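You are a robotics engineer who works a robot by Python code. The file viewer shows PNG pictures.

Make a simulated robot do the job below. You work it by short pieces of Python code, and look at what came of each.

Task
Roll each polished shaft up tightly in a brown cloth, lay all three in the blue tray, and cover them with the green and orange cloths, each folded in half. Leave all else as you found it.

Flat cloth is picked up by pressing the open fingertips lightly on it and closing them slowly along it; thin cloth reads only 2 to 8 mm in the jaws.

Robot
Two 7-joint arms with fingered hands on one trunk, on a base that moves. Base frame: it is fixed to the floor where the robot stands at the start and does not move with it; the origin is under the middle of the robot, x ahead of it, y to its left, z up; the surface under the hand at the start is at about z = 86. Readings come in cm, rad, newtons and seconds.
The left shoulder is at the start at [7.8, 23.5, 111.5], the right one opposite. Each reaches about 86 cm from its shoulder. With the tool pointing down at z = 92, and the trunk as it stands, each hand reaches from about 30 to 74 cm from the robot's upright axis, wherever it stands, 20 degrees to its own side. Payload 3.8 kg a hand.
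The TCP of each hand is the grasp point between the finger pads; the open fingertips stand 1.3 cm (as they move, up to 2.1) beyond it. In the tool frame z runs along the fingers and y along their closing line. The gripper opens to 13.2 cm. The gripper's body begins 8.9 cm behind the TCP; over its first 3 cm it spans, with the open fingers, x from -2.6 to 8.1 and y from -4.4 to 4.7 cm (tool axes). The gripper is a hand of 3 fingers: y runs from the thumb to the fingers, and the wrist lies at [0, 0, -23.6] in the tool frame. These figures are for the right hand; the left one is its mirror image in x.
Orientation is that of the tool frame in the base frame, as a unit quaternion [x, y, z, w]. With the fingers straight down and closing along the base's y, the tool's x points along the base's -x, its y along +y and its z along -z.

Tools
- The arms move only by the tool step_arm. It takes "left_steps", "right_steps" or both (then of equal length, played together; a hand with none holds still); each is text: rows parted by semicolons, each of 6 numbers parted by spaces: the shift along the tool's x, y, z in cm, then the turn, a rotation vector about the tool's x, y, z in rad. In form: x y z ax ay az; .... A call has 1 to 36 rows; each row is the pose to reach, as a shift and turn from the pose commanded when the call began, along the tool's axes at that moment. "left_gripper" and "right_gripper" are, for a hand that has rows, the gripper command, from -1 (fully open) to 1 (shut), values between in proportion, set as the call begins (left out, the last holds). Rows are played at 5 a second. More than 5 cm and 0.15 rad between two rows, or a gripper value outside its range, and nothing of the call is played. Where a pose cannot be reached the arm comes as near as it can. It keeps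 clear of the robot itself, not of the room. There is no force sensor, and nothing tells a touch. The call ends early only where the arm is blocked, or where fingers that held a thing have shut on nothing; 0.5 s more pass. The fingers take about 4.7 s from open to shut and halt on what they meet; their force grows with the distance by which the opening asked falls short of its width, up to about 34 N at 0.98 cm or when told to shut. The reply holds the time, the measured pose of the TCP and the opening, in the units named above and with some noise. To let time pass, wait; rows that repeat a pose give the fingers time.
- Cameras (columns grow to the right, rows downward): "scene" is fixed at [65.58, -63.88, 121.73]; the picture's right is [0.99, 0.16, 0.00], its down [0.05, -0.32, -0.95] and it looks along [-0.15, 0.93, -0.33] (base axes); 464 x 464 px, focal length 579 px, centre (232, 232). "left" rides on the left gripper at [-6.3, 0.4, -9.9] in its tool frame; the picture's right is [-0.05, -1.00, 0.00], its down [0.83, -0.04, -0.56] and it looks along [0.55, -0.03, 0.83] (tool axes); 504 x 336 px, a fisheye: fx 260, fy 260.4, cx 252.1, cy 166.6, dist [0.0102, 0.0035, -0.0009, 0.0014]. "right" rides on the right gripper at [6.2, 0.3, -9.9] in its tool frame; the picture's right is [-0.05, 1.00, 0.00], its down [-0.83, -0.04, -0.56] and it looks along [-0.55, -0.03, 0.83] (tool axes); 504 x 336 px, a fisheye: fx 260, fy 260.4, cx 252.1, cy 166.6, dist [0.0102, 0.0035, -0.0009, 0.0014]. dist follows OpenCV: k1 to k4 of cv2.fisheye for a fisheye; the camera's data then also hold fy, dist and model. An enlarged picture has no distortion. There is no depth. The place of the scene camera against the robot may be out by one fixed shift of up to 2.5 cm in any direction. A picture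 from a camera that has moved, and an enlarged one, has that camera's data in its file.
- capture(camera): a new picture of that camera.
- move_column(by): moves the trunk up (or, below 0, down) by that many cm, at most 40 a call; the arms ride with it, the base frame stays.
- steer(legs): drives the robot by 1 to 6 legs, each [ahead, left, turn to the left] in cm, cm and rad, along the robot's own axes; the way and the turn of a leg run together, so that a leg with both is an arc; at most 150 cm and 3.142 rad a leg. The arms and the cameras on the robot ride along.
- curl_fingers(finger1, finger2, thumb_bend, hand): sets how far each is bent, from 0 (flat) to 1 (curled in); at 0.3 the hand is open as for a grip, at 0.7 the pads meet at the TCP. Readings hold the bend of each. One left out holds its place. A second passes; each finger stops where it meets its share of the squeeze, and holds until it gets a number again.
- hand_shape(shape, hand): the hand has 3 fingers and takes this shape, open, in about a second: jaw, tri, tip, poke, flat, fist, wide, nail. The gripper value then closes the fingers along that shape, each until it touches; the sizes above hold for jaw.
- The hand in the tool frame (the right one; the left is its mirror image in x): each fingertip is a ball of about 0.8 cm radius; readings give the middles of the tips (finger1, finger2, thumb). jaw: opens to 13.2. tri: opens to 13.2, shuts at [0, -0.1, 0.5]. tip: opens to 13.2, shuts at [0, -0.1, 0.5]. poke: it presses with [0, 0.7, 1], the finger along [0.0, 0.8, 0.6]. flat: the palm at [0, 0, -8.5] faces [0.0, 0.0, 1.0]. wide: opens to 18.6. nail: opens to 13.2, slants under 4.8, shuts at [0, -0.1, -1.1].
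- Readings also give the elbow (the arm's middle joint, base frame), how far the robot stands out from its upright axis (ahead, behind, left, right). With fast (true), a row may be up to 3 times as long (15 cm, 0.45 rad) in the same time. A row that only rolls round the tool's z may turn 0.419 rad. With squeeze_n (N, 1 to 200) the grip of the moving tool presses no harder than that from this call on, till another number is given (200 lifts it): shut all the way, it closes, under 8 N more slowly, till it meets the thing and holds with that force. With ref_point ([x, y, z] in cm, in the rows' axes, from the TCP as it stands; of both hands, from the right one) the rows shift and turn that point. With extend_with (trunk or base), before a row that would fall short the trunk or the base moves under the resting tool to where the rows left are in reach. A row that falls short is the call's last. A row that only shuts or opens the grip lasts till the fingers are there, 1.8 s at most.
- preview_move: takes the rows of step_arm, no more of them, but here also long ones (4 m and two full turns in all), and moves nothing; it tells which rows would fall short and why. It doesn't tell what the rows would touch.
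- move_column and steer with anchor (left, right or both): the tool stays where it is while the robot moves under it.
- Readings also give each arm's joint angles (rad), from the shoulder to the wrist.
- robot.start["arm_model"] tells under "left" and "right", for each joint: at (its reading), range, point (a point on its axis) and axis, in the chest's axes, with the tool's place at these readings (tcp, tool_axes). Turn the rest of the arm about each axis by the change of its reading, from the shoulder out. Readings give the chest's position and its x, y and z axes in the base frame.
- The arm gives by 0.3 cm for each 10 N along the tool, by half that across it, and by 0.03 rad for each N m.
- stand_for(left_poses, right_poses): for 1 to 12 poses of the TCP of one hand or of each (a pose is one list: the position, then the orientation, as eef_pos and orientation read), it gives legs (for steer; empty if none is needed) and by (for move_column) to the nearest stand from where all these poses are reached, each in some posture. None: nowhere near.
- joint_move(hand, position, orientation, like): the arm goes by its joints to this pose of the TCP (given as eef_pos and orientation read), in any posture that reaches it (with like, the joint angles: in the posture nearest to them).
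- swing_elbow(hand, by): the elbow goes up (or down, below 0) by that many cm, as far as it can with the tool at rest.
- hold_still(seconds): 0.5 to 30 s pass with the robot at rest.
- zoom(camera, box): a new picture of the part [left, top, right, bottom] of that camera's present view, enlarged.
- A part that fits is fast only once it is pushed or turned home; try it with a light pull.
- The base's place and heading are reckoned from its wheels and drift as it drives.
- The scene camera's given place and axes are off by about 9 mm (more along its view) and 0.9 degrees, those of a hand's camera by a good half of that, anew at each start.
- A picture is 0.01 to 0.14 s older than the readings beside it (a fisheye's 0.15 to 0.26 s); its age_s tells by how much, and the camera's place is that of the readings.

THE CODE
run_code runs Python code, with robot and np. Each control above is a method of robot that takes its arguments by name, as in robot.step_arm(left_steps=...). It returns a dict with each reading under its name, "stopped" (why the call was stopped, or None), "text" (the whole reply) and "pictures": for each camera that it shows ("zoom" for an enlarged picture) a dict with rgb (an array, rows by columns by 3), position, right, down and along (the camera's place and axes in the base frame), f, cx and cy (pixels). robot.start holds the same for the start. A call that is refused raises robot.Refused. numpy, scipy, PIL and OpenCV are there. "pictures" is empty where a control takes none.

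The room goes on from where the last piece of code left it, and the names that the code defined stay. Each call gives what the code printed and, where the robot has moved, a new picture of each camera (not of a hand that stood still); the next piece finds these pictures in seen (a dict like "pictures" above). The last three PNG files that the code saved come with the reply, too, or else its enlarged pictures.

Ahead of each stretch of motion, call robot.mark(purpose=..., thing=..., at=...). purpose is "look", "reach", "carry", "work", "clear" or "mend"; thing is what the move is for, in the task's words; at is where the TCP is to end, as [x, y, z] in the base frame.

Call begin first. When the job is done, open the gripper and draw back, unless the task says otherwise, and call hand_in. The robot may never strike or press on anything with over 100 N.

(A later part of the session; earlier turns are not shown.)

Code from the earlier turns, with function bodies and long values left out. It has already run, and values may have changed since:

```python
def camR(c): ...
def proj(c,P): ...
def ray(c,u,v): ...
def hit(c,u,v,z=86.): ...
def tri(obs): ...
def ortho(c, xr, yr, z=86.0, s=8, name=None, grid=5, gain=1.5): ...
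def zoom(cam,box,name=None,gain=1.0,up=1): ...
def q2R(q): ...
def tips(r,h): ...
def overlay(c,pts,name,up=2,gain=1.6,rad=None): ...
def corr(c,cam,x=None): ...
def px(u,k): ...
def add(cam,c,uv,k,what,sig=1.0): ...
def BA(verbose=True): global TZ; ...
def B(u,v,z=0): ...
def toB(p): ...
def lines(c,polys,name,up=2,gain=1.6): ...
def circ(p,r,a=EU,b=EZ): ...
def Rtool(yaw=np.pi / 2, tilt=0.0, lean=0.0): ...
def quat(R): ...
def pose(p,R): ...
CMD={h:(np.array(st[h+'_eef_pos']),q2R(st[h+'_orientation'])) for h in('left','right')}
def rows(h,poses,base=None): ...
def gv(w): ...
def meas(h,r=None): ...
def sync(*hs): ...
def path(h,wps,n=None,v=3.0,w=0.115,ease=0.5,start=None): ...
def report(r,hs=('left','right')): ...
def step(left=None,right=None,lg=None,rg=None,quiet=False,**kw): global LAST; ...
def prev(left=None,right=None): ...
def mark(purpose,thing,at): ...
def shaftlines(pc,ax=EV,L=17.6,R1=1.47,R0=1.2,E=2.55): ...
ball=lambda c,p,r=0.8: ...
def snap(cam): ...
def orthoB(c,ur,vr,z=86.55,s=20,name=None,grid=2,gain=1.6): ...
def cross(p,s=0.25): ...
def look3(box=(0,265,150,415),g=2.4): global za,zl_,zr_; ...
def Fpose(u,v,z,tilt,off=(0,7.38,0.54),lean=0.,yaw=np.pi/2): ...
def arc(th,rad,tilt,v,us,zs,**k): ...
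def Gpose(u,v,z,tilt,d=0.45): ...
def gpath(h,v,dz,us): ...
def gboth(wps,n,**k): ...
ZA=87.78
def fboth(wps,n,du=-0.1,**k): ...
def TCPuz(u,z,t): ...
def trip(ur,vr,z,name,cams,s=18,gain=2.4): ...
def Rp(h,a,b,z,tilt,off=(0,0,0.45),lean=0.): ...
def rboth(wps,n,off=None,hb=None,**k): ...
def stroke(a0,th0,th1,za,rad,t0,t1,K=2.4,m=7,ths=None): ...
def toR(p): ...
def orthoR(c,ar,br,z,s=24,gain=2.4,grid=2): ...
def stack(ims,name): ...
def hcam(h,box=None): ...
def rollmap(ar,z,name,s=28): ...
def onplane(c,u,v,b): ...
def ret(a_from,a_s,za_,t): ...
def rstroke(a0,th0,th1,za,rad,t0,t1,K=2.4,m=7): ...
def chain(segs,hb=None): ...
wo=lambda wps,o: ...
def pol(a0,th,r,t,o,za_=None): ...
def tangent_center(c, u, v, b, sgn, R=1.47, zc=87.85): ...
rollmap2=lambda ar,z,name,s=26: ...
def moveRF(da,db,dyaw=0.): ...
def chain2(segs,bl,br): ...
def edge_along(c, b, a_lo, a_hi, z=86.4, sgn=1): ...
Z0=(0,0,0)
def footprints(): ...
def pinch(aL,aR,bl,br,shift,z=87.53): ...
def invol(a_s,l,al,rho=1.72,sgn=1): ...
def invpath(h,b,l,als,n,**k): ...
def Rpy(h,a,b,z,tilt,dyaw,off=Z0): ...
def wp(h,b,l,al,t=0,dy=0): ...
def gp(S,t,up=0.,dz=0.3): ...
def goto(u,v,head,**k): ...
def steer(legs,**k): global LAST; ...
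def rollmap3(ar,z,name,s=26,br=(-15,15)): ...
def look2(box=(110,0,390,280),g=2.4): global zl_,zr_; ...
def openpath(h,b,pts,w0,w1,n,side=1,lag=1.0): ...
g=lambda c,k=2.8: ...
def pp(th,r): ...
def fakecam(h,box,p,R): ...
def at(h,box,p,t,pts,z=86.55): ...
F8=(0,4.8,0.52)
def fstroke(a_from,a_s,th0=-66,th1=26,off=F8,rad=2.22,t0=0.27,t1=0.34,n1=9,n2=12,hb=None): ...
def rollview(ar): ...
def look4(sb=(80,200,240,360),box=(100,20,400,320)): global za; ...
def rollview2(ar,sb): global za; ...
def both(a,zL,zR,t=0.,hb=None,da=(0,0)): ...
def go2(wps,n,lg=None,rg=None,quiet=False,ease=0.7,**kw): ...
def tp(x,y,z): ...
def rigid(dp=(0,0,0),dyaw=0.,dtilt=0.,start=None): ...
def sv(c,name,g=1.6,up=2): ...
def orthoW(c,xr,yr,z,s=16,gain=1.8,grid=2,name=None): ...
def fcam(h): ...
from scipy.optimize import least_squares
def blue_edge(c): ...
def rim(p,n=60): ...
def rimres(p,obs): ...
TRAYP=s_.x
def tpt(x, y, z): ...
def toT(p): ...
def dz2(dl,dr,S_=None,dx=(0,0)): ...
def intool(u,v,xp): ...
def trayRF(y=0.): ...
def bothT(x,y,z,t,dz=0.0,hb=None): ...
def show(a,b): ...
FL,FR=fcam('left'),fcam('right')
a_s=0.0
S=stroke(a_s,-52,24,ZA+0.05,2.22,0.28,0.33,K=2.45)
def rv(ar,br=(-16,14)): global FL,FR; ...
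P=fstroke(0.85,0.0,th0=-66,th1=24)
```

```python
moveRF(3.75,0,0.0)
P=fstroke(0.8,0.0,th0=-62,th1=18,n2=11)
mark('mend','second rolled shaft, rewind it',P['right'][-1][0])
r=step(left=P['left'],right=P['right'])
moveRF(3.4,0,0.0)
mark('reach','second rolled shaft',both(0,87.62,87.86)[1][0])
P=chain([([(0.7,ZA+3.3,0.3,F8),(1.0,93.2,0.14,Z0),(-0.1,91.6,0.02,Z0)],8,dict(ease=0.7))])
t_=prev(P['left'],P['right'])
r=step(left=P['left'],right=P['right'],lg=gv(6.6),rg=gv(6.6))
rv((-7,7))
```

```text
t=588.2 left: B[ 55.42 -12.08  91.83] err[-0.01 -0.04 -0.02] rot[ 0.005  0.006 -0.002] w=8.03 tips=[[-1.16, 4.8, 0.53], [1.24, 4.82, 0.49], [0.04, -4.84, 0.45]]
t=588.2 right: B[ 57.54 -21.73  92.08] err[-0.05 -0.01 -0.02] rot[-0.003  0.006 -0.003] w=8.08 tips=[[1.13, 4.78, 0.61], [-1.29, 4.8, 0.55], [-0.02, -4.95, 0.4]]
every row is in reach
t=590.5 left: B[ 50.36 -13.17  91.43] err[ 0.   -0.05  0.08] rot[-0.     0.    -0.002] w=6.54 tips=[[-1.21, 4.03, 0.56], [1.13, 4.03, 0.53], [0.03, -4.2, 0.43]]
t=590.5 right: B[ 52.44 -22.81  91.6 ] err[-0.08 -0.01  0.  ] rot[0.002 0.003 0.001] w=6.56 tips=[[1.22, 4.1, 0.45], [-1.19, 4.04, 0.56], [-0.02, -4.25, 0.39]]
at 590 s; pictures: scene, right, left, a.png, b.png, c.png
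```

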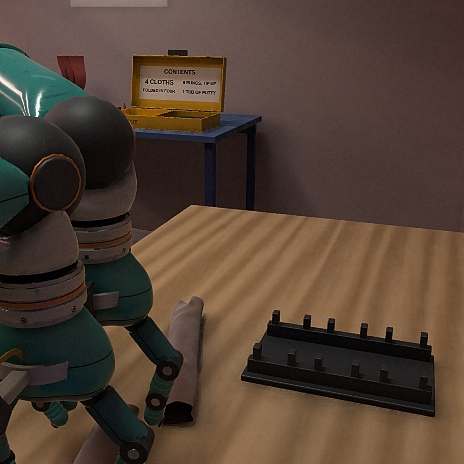

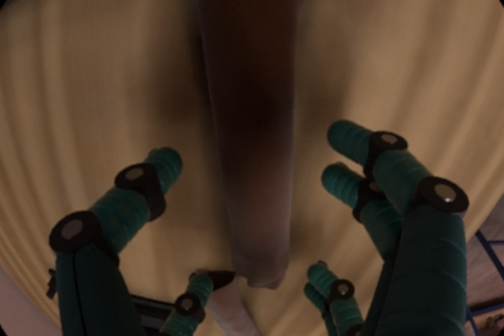

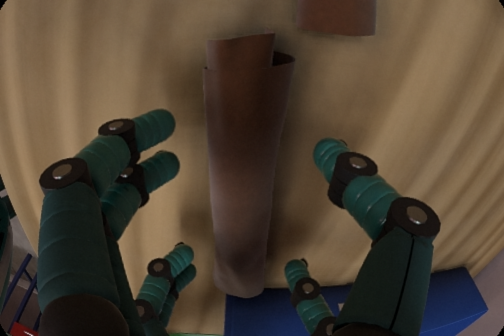

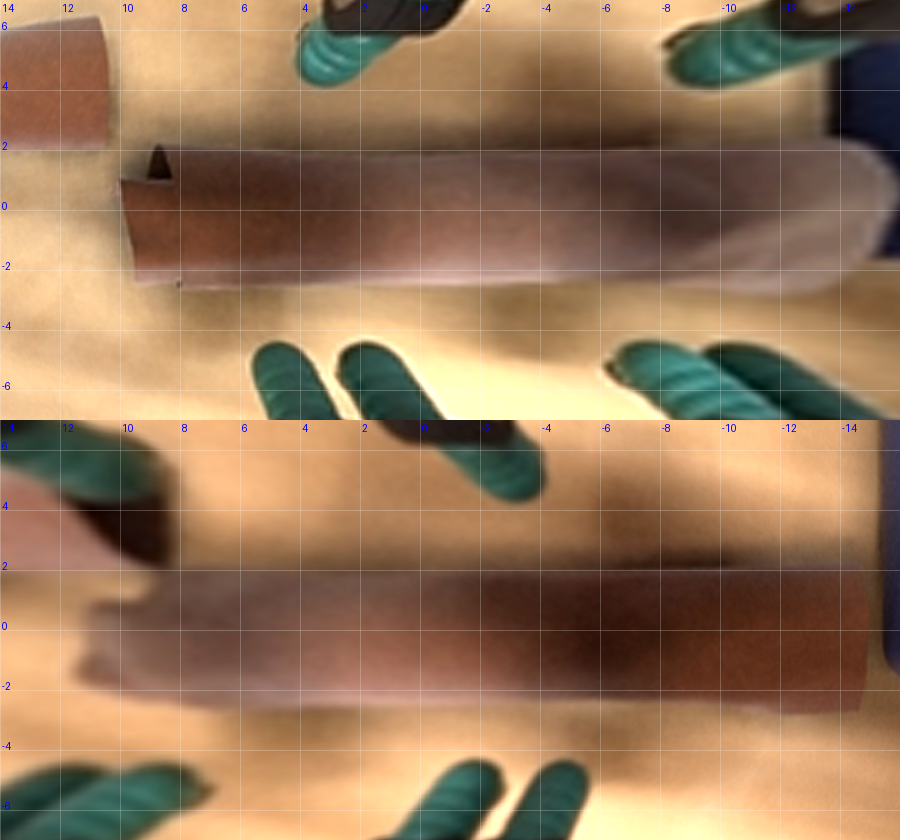

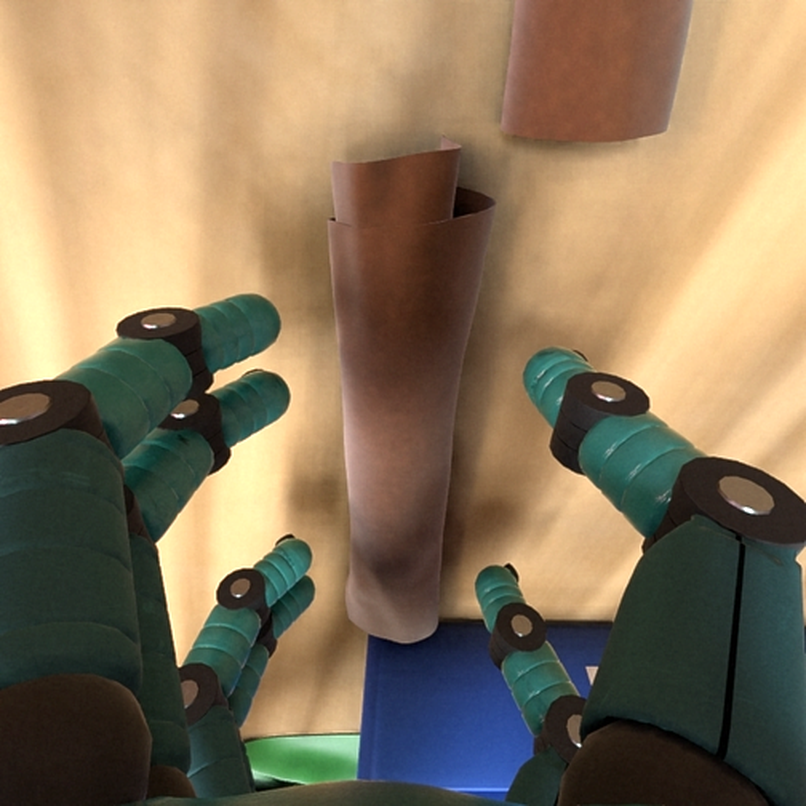

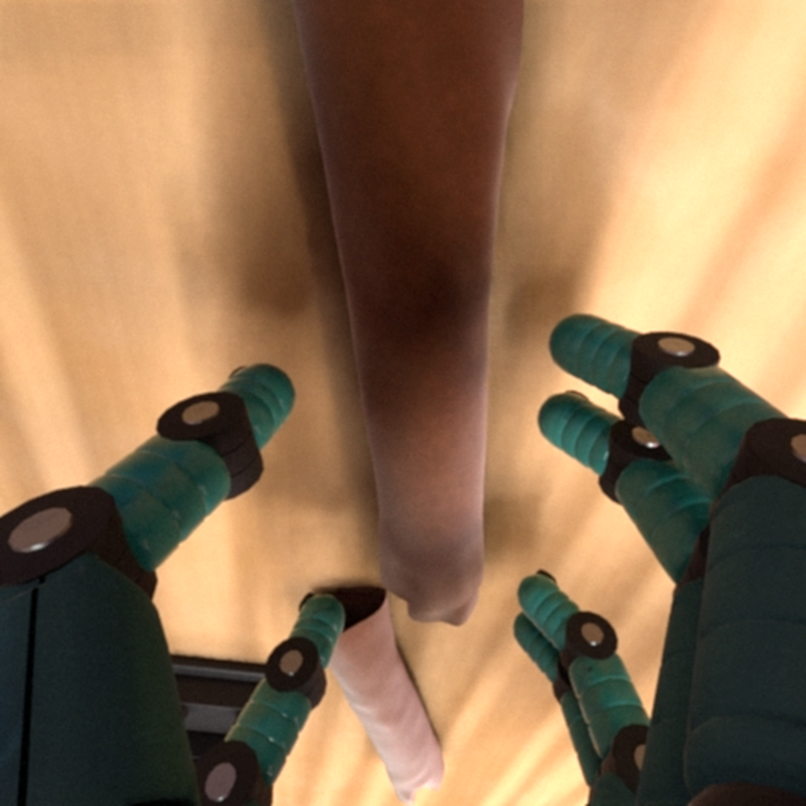

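```python
moveRF(-0.3,-0.9,0.005)
G=both(0,87.62,87.87)
go2([both(0,90,90.2),G],n=6,ease=0.9,quiet=True)
r=go2([G],n=11,lg=gv(1.0),rg=gv(1.0),squeeze_n=30)
mark('carry','second rolled shaft into the blue tray',tpt(11.2,-3.6,89.1))
r=go2([both(-0.8,91.0,91.25,0.02)],n=5,ease=0.9)
FL,FR=fcam('left'),fcam('right'); sv(FL,'a.png',1.8); sv(FR,'b.png',2.2)
```

```text
t=595.2 left: B[ 50.26 -14.07  87.37] err[-0.06 -0.02  0.  ] rot[-0.003 -0.    -0.   ] w=2.2 tips=[[-1.24, 1.91, 0.48], [1.18, 2.01, 0.51], [0.06, -1.73, 0.25]]
t=595.2 right: B[ 52.53 -23.79  87.82] err[-0.01 -0.07 -0.05] rot[0.003 0.    0.007] w=2.23 tips=[[1.17, 2.0, 0.49], [-1.23, 2.15, 0.54], [-0.06, -1.8, 0.31]]
t=596.7 left: B[ 49.56 -14.24  90.75] err[ 0.02 -0.02  0.  ] rot[-0.002  0.002 -0.   ] w=2.19 tips=[[-1.24, 1.91, 0.48], [1.18, 2.01, 0.51], [0.06, -1.73, 0.25]]
t=596.7 right: B[ 51.8  -23.96  91.22] err[ 0.04 -0.07 -0.03] rot[ 0.004 -0.001  0.001] w=2.22 tips=[[1.19, 1.89, 0.47], [-1.23, 2.15, 0.54], [-0.06, -1.8, 0.31]]
at 597 s; pictures: scene, right, left, a.png, b.png
```

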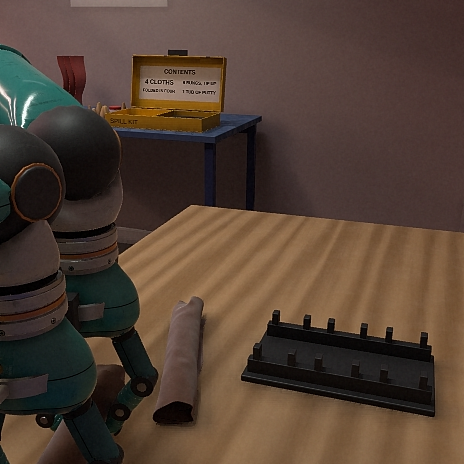

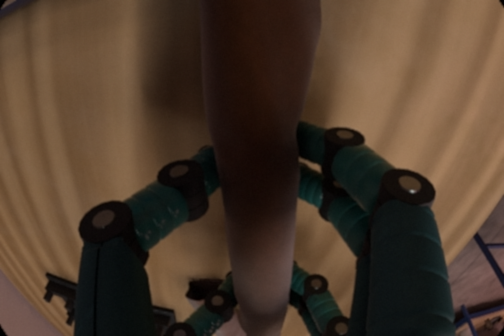

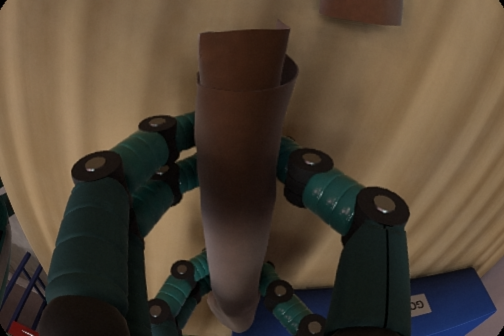

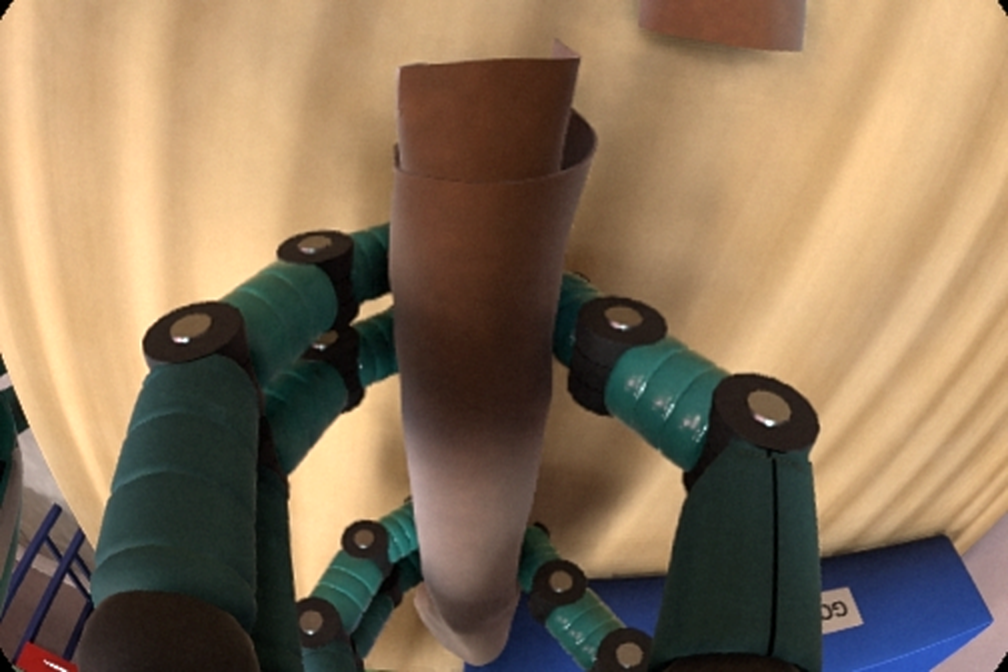

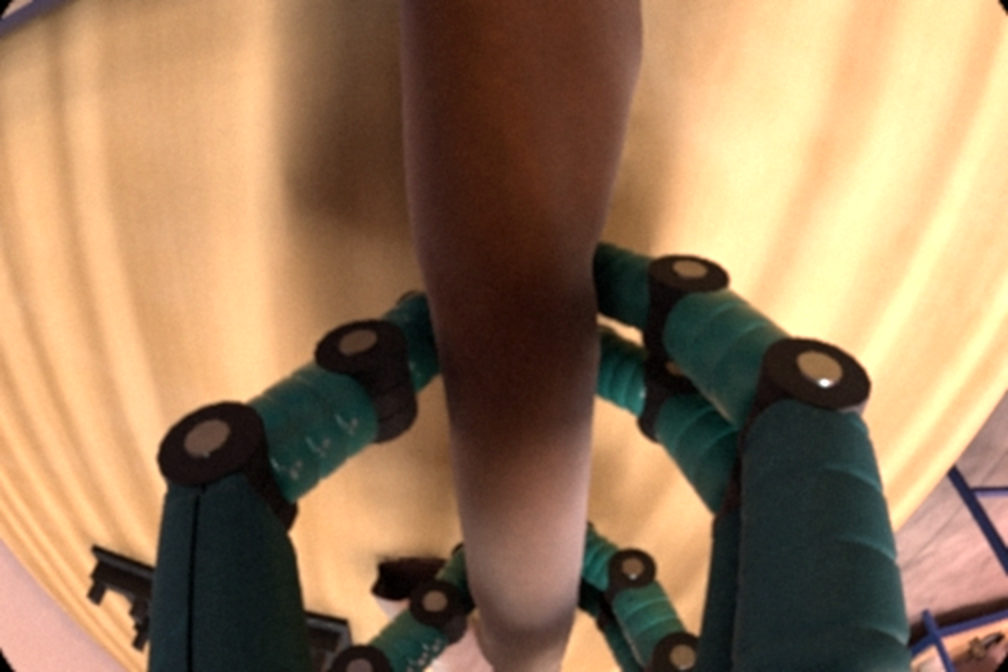

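```python
WP=[both(-2.2,95.5,95.75,0.07),both(-3.2,100.3,100.55,0.12)]
PL=path('left',[w[0] for w in WP],n=9,ease=0.9); PR=path('right',[w[1] for w in WP],n=9,ease=0.9)
t_=prev(PL,PR)
if 'every row is in reach' in t_:
    r=step(PL,PR)
    def holds():
        c=robot.capture(camera='left')['pictures']['left']['rgb'].astype(float)[120:200,215:265].mean((0,1))
        c2=robot.capture(camera='right')['pictures']['right']['rgb'].astype(float)[120:200,235:280].mean((0,1))
        print(c.round(),c2.round()); return c[0]<90 and c[1]<0.72*c[0] and c2[1]<0.7*c2[0]
    if holds():
        r=steer([[0.4,-10.6,-0.005]])
        print(r['left_grip_width'],r['right_grip_width'],toT(CMD['left'][0]),toT(CMD['right'][0]))
    FL,FR=fcam('left'),fcam('right'); sv(FL,'a.png',1.8); sv(FR,'b.png',2.2)
```

```text
every row is in reach
t=599.0 left: B[ 47.21 -14.75 100.02] err[ 0.01 -0.01 -0.03] rot[ 0.004 -0.    -0.003] w=1.48 tips=[[-1.18, 0.82, 0.06], [1.22, 0.99, 0.16], [-0.02, -0.42, -0.14]]
t=599.0 right: B[ 49.41 -24.4  100.55] err[-0.    0.01  0.  ] rot[ 0.007 -0.     0.003] w=2.13 tips=[[1.19, 1.89, 0.47], [-1.21, 1.98, 0.45], [-0.02, -1.57, 0.25]]
[44. 29. 22.] [28. 14.  9.]
None [-7.49, -56.21, 0.039] [  1.79 -56.68   0.  ]
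left [ 50.   -25.39 100.  ]
right [ 52.16 -35.01 100.55]
0.79 0.63 [ -2.10583104  22.96727167 100.        ] [ -1.99877656  13.11193102 100.55      ]
at 602 s; pictures: scene, right, left, a.png, b.png
```

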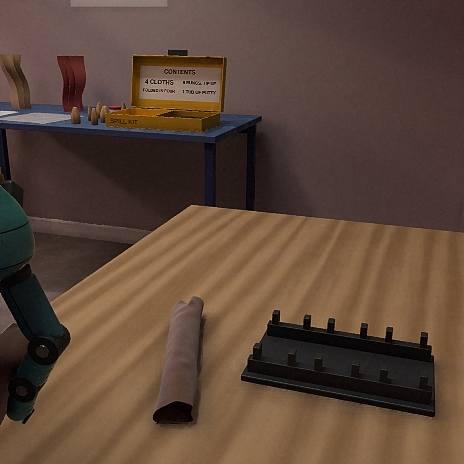

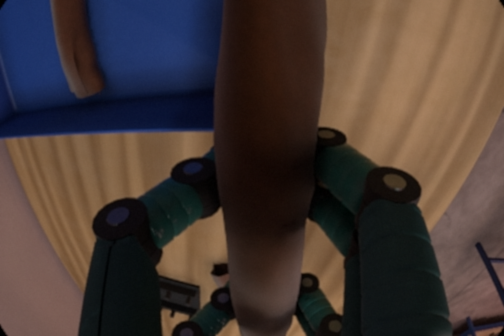

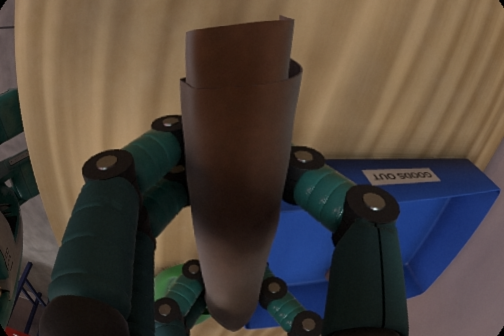

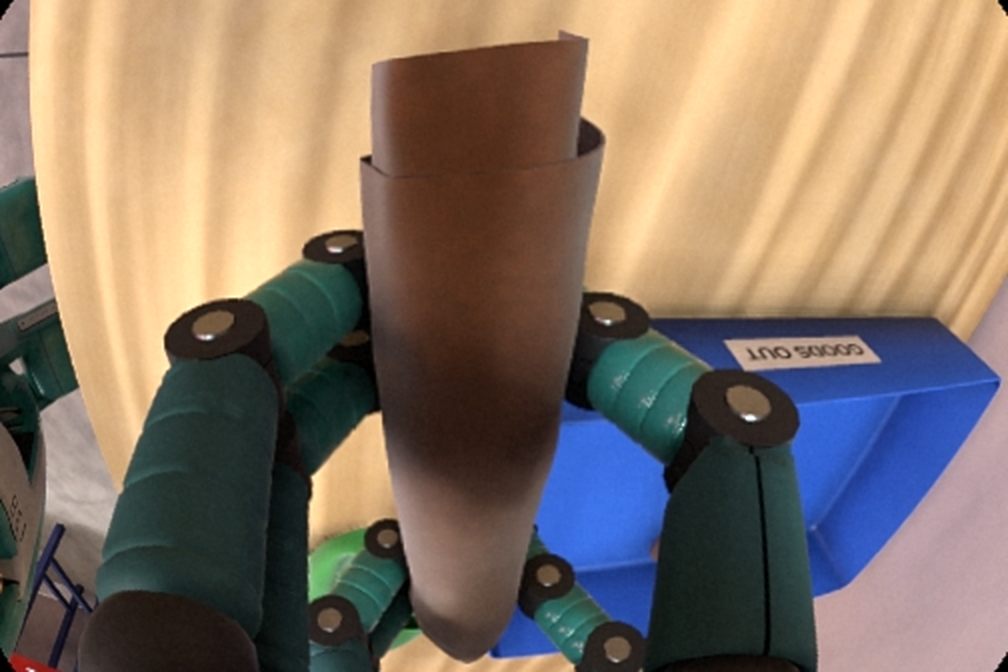

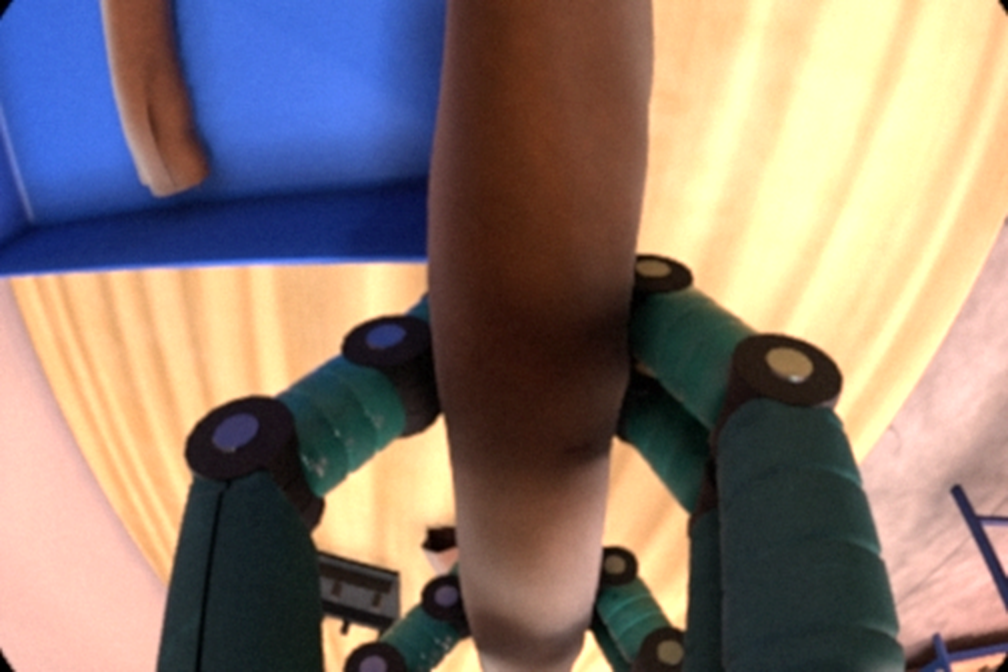

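```python
def refit(cams,free=(0,1,2)):
    global TRAYP
    OB=[(np.array(c['position']),np.array([ray(c,u,v) for u,v in blue_edge(c)])) for c in cams]
    def f(x):
        p=TRAYP.copy(); p[list(free)]=x; return rimres(p,OB)
    s=least_squares(f,TRAYP[list(free)],loss='cauchy',f_scale=0.08); p=TRAYP.copy(); p[list(free)]=s.x
    print('fit',p.round(3),'was',TRAYP.round(3),(np.abs(s.fun)<0.15).sum(),len(s.fun)); return p
p_=refit([FL,FR])
lines(FL,[rim(p_)],'a.png',2,1.8); lines(FR,[rim(p_)],'b.png',2,1.8)
```

```text
fit [ 66.577 -55.18    0.046  18.68   14.018  94.962] was [ 66.5   -55.23    0.046  18.68   14.018  94.962] 316 702
at 602 s; pictures: a.png, b.png
```

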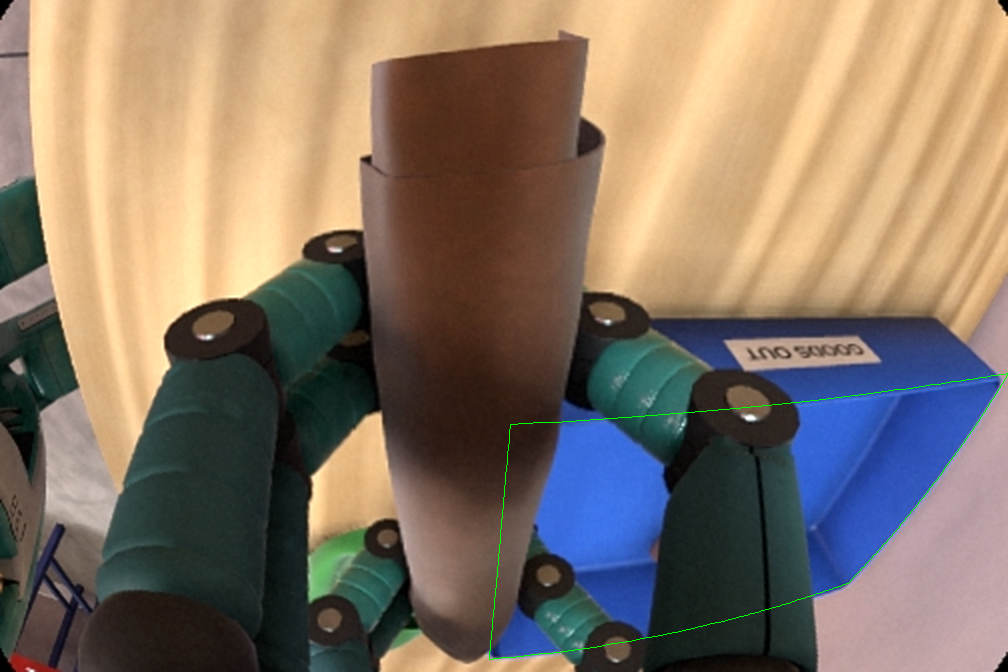

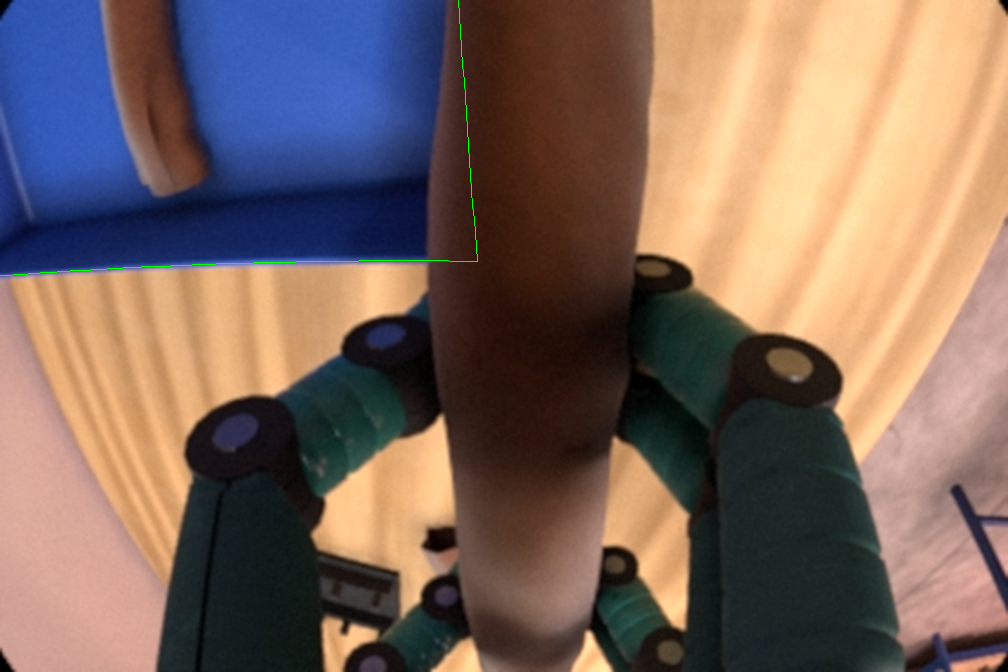

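```python
TRAYP=p_; trayRF(1.4)
WP=[bothT(1.5,7,100.6,0.13,-0.2),bothT(8.0,0.3,99.8,0.16,-0.2),bothT(12.2,0,96.0,0.18,-0.2),bothT(12.4,0,92.3,0.18,-0.2)]
PL=path('left',[w[0] for w in WP],n=18,ease=0.7); PR=path('right',[w[1] for w in WP],n=18,ease=0.7)
t_=prev(PL,PR)
if 'every row is in reach' in t_:
    step(PL,PR)
    FL,FR=fcam('left'),fcam('right'); sv(FL,'a.png',1.8); sv(FR,'b.png',2.2)
```

```text
every row is in reach
t=607.2 left: B[ 67.58 -38.51  91.91] err[-0.04  0.05  0.06] rot[-0.001 -0.001 -0.003] w=0.81 tips=[[-1.27, 1.41, 0.5], [1.21, 1.5, 0.59], [-0.01, -1.38, 0.46]]
t=607.2 right: B[ 69.73 -48.16  92.31] err[-0.05  0.08  0.01] rot[-0.003  0.    -0.002] w=0.58 tips=[[1.19, 1.14, 0.49], [-1.12, 1.48, 0.58], [0.02, -1.27, 0.57]]
at 607 s; pictures: scene, right, left, a.png, b.png
```

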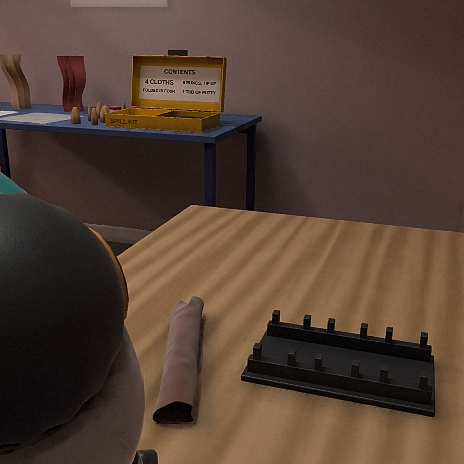

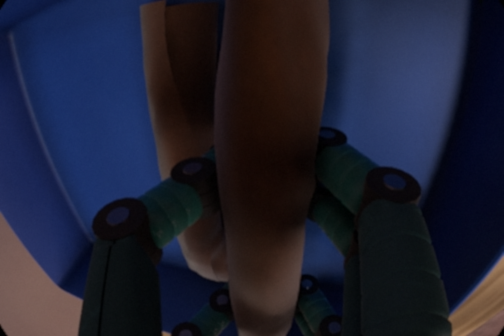

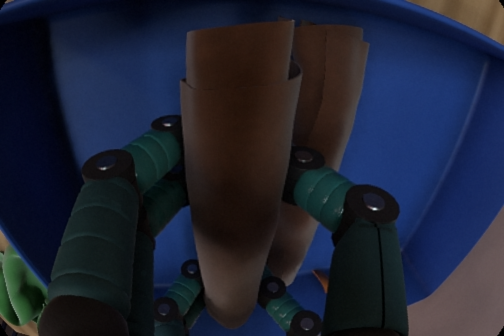

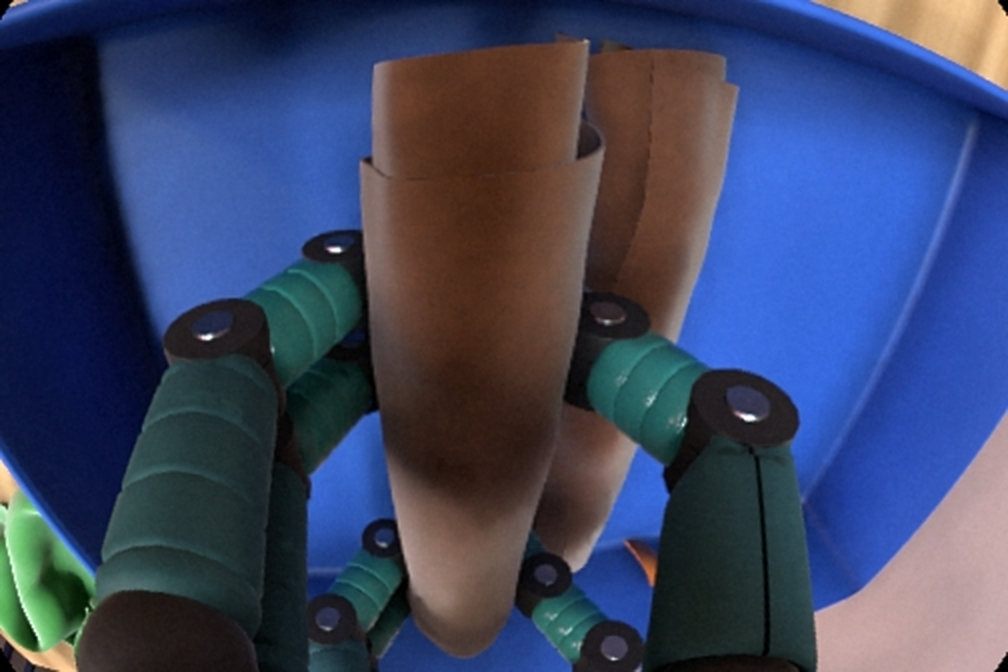

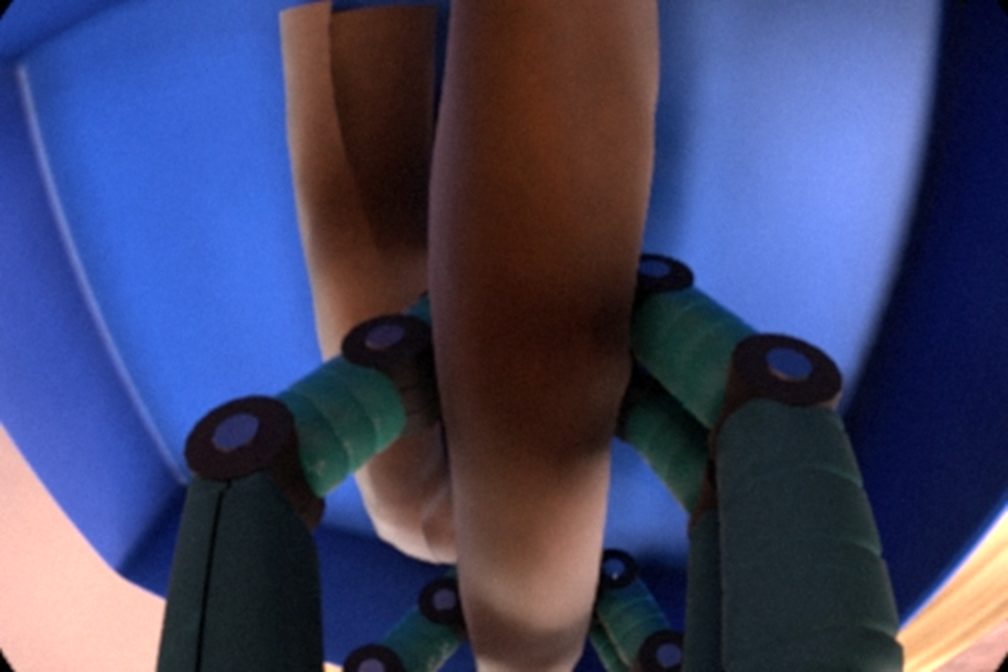

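```python
r=go2([bothT(12.1,0,90.2,0.18,-0.2),bothT(10.9,0,88.95,0.17,-0.2)],n=7,ease=0.8)
mark('clear','second rolled shaft in the blue tray',bothT(10.9,0,92,0.2)[1][0])
r=go2([bothT(10.8,0,89.3,0.17,-0.2)],n=9,lg=gv(5.3),rg=gv(5.3),ease=0.1,squeeze_n=200)
FL,FR=fcam('left'),fcam('right'); sv(FL,'a.png',1.8); sv(FR,'b.png',2.2)
stack([orthoR(c,(4,22),(-16,14),89.1,s=26,gain=2.4) for c in(FL,FR)],'c.png')
```

```text
t=609.1 left: B[ 66.11 -38.84  88.58] err[-0.04  0.03  0.08] rot[-0.004 -0.    -0.003] w=0.81 tips=[[-1.27, 1.41, 0.5], [1.21, 1.5, 0.59], [-0.01, -1.38, 0.46]]
t=609.1 right: B[ 68.27 -48.5   89.01] err[-0.05  0.05  0.06] rot[ 0.002  0.003 -0.002] w=0.58 tips=[[1.19, 1.14, 0.49], [-1.12, 1.48, 0.58], [0.02, -1.27, 0.57]]
t=612.7 left: B[ 65.98 -38.89  88.87] err[-0.08  0.    0.02] rot[-0.004 -0.    -0.003] w=5.32 tips=[[-1.13, 3.5, 0.48], [1.18, 3.4, 0.52], [0.02, -3.57, 0.48]]
t=612.7 right: B[ 68.14 -48.54  89.35] err[-0.07  0.03  0.05] rot[ 0.002  0.003 -0.002] w=5.33 tips=[[1.2, 3.33, 0.5], [-1.17, 3.43, 0.66], [-0.02, -3.6, 0.45]]
at 613 s; pictures: scene, right, left, a.png, b.png, c.png
```

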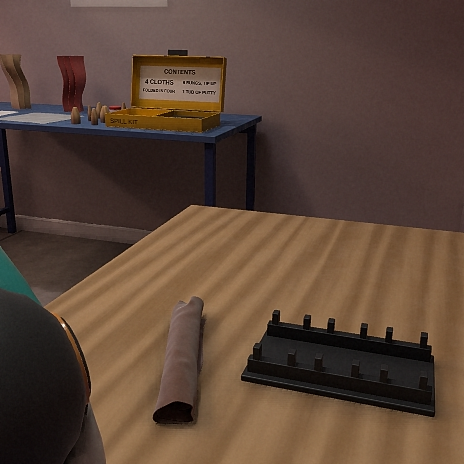

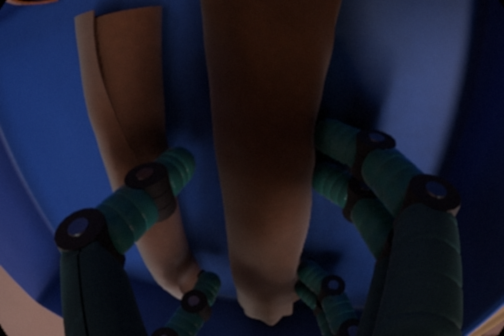

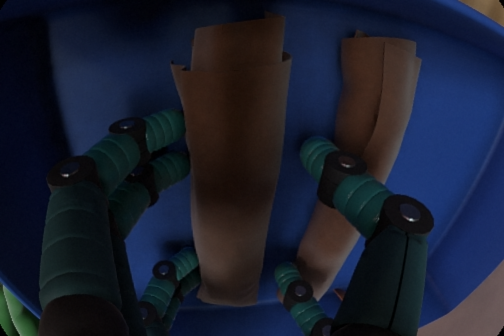

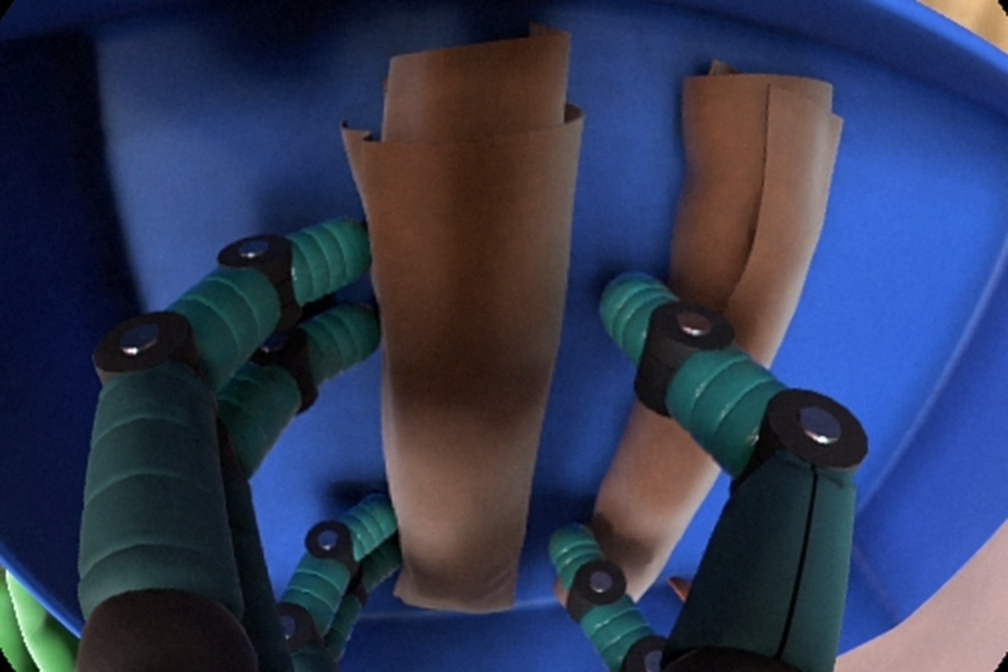

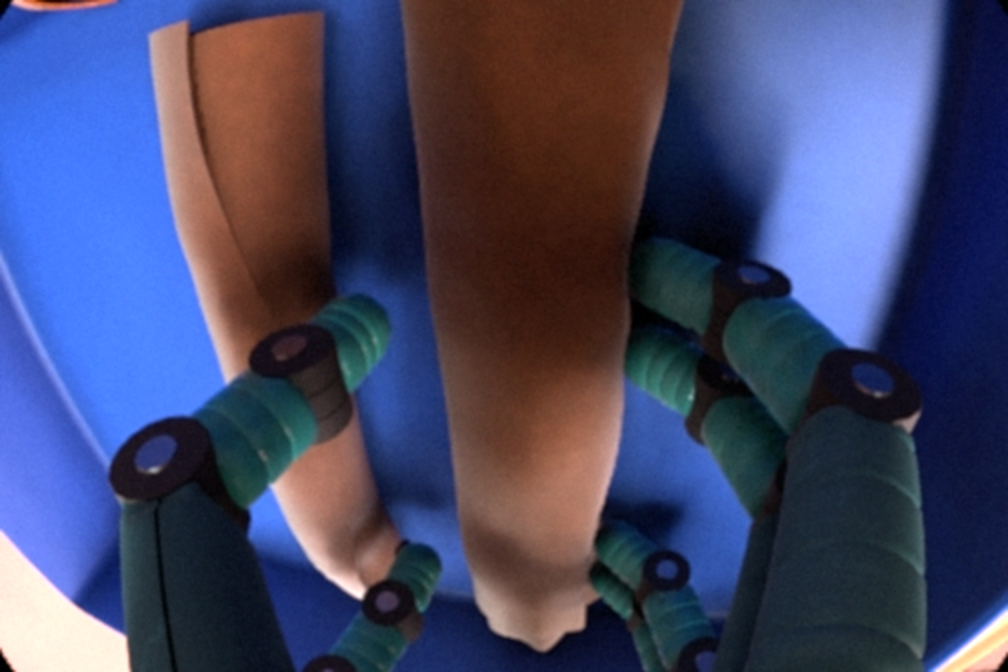

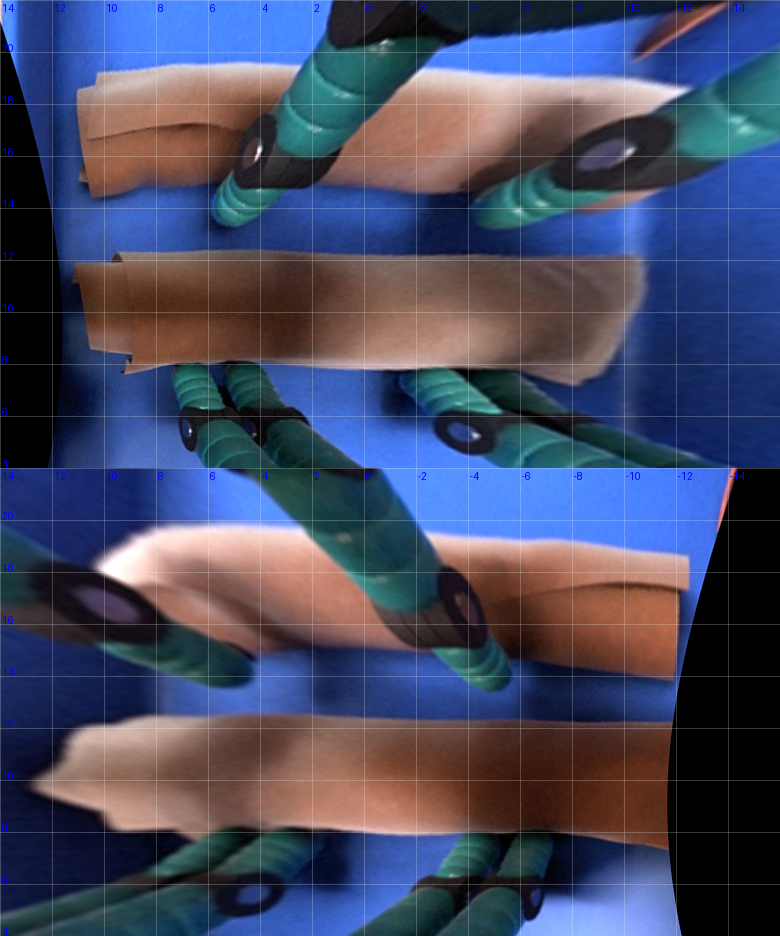

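```python
F53=(0,3.42,0.53); ZT=88.7; a_s=10.25
S=stroke(a_s,-60,9,ZT+0.05,2.27,0.32,0.36,K=2.45,m=6); print(np.round(S,2))
P=chain([(wo([(7.15,89.2,0.24),(7.55,ZT+1.3,0.31),S[0]],F53),6,dict(ease=0.5)),(wo(S[1:],F53),10,dict(ease=0.6))])
t_=prev(P['left'],P['right'])
for p,R_ in P['right'][:8]: print(toT(p+R_@np.array(F53)).round(2),toT(p+R_@np.array([0,-3.6,0.45])).round(2))
if 'every row is in reach' in t_:
    mark('work','second rolled shaft, up against the first',P['right'][-1][0])
    r=step(left=P['left'],right=P['right'])
    FL,FR=fcam('left'),fcam('right'); sv(FL,'a.png',1.8); sv(FR,'b.png',2.2)
    stack([orthoR(c,(6,24),(-16,14),89.1,s=26,gain=2.4) for c in(FL,FR)],'c.png')
```

```text
[[ 8.28 89.88  0.32]
 [ 9.2  90.32  0.33]
 [10.21 90.67  0.34]
 [11.3  90.9   0.34]
 [12.42 91.01  0.35]
 [13.56 91.03  0.36]]
every row is in reach
[ 7.33 -3.55 88.51] [14.21 -3.55 89.91]
[ 7.17 -3.55 88.93] [14.   -3.55 90.54]
[ 7.18 -3.55 89.4 ] [13.96 -3.55 91.24]
[ 7.36 -3.55 89.91] [14.07 -3.55 91.98]
[ 7.67 -3.55 89.99] [14.32 -3.55 92.22]
[ 8.28 -3.55 89.88] [14.92 -3.55 92.17]
[ 8.56 -3.55 90.03] [15.19 -3.55 92.33]
[ 8.98 -3.55 90.23] [15.6  -3.55 92.55]
t=617.1 left: B[ 71.63 -37.66  92.46] err[-0.07  0.03 -0.02] rot[-0.    -0.003 -0.004] w=5.32 tips=[[-1.13, 3.5, 0.48], [1.18, 3.4, 0.52], [0.02, -3.57, 0.48]]
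t=617.1 right: B[ 73.87 -47.35  92.7 ] err[ 0.    0.02 -0.03] rot[ 0.002  0.003 -0.002] w=5.33 tips=[[1.2, 3.33, 0.5], [-1.18, 3.43, 0.49], [-0.02, -3.6, 0.45]]
at 617 s; pictures: scene, right, left, a.png, b.png, c.png
```

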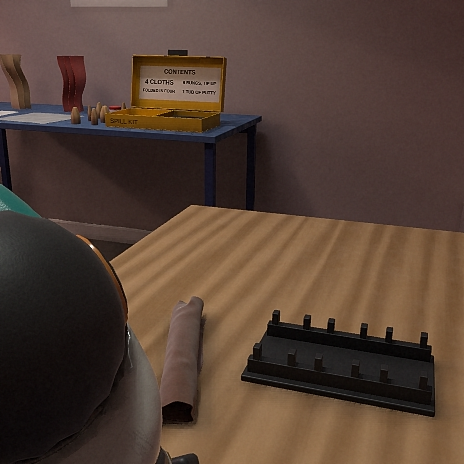

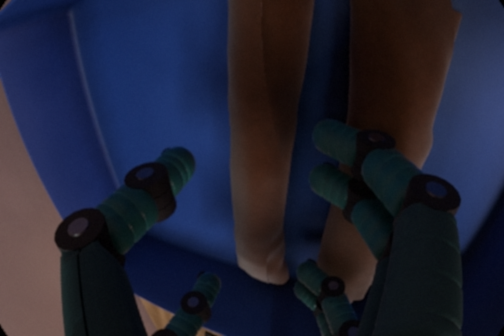

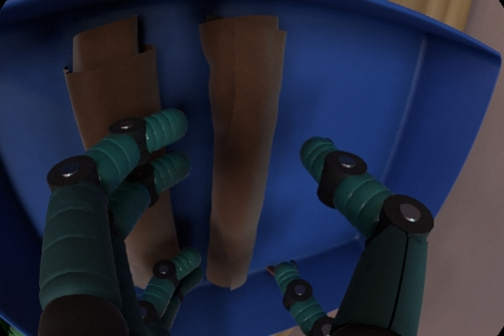

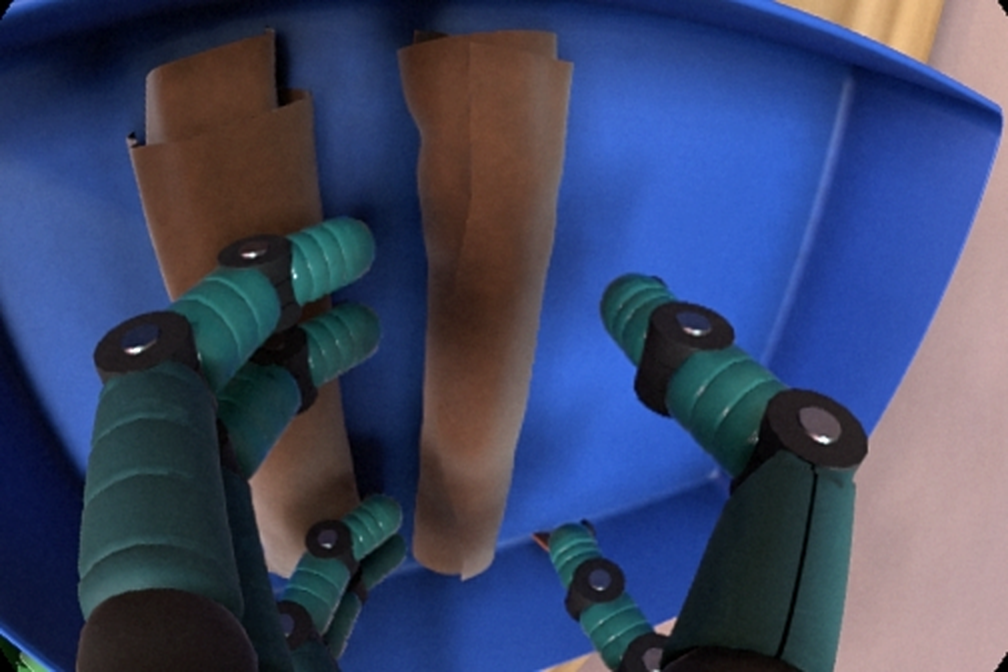

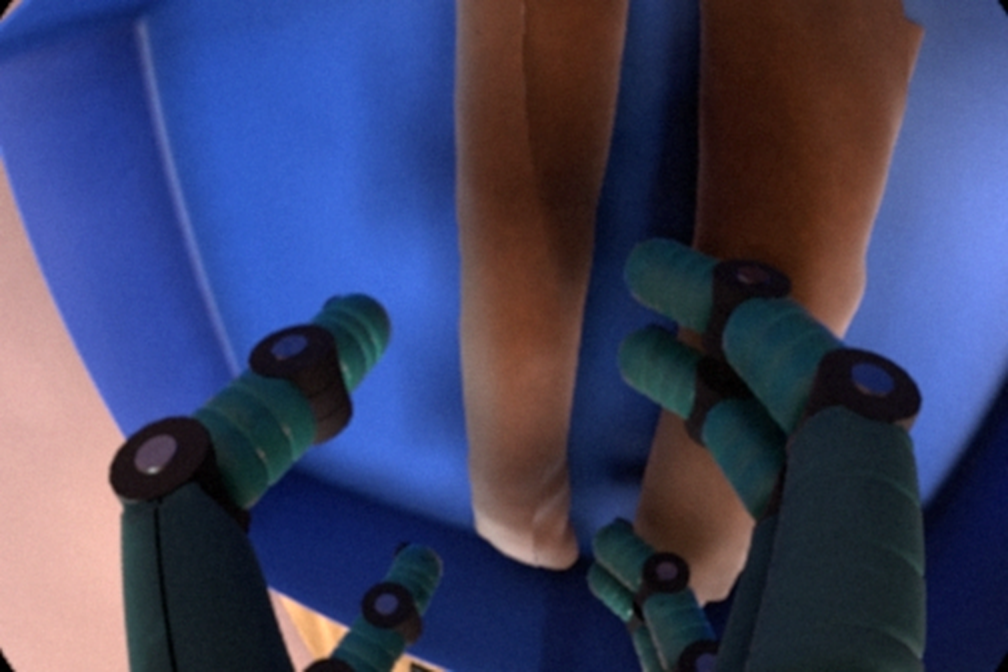

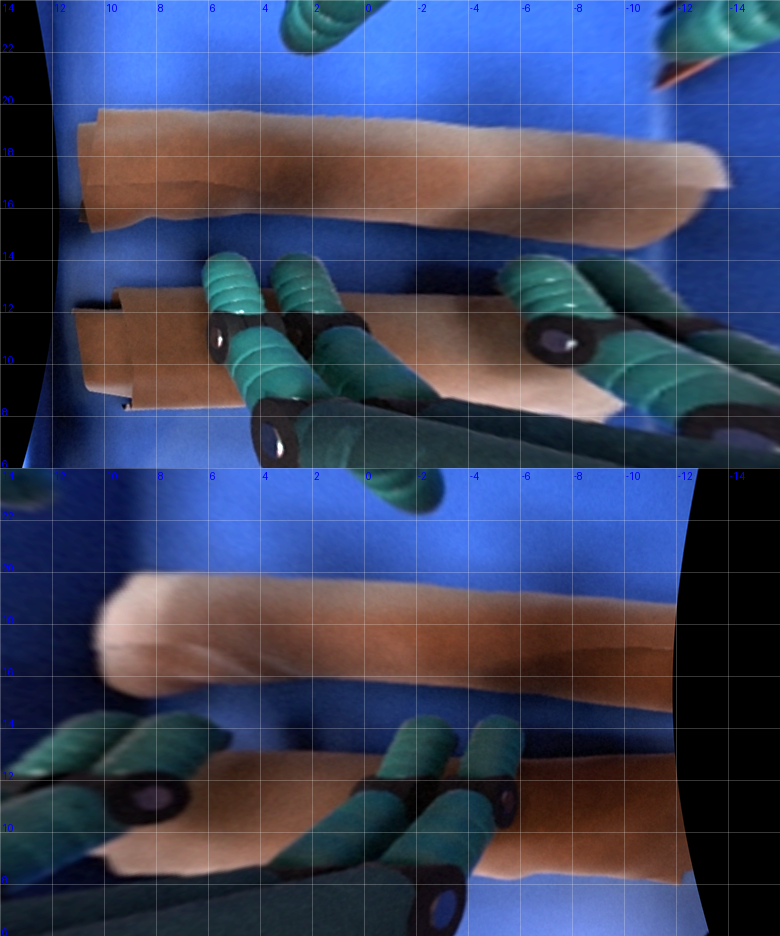

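```python
ZT=88.17; a_s=10.7
S=stroke(a_s,-52,12,ZT+0.05,2.24,0.33,0.36,K=2.45,m=6)
P=chain([(wo([(12.6,ZT+3.7,0.36),(a_s-0.8,ZT+3.7,0.35),(a_s-2.6,ZT+2.3,0.33),S[0]],F53),8,dict(ease=0.5)),(wo(S[1:],F53),10,dict(ease=0.6))])
t_=prev(P['left'],P['right'])
if 'every row is in reach' in t_:
    mark('work','second rolled shaft, up against the first',P['right'][-1][0])
    r=step(left=P['left'],right=P['right'])
    FL,FR=fcam('left'),fcam('right'); sv(FL,'a.png',1.8); sv(FR,'b.png',2.2)
    stack([orthoR(c,(6,24),(-16,14),88.5,s=26,gain=2.4) for c in(FL,FR)],'c.png')
```

```text
every row is in reach
t=621.2 left: B[ 71.91 -37.65  92.04] err[-0.13 -0.04  0.13] rot[ 0.001 -0.001 -0.004] w=5.32 tips=[[-1.2, 3.43, 0.49], [1.18, 3.4, 0.52], [0.02, -3.57, 0.48]]
t=621.2 right: B[ 74.14 -47.27  92.33] err[-0.07  0.03  0.17] rot[ 0.002  0.003 -0.002] w=5.29 tips=[[1.2, 3.33, 0.5], [-1.27, 3.3, 0.5], [-0.02, -3.6, 0.45]]
at 622 s; pictures: scene, right, left, a.png, b.png, c.png
```

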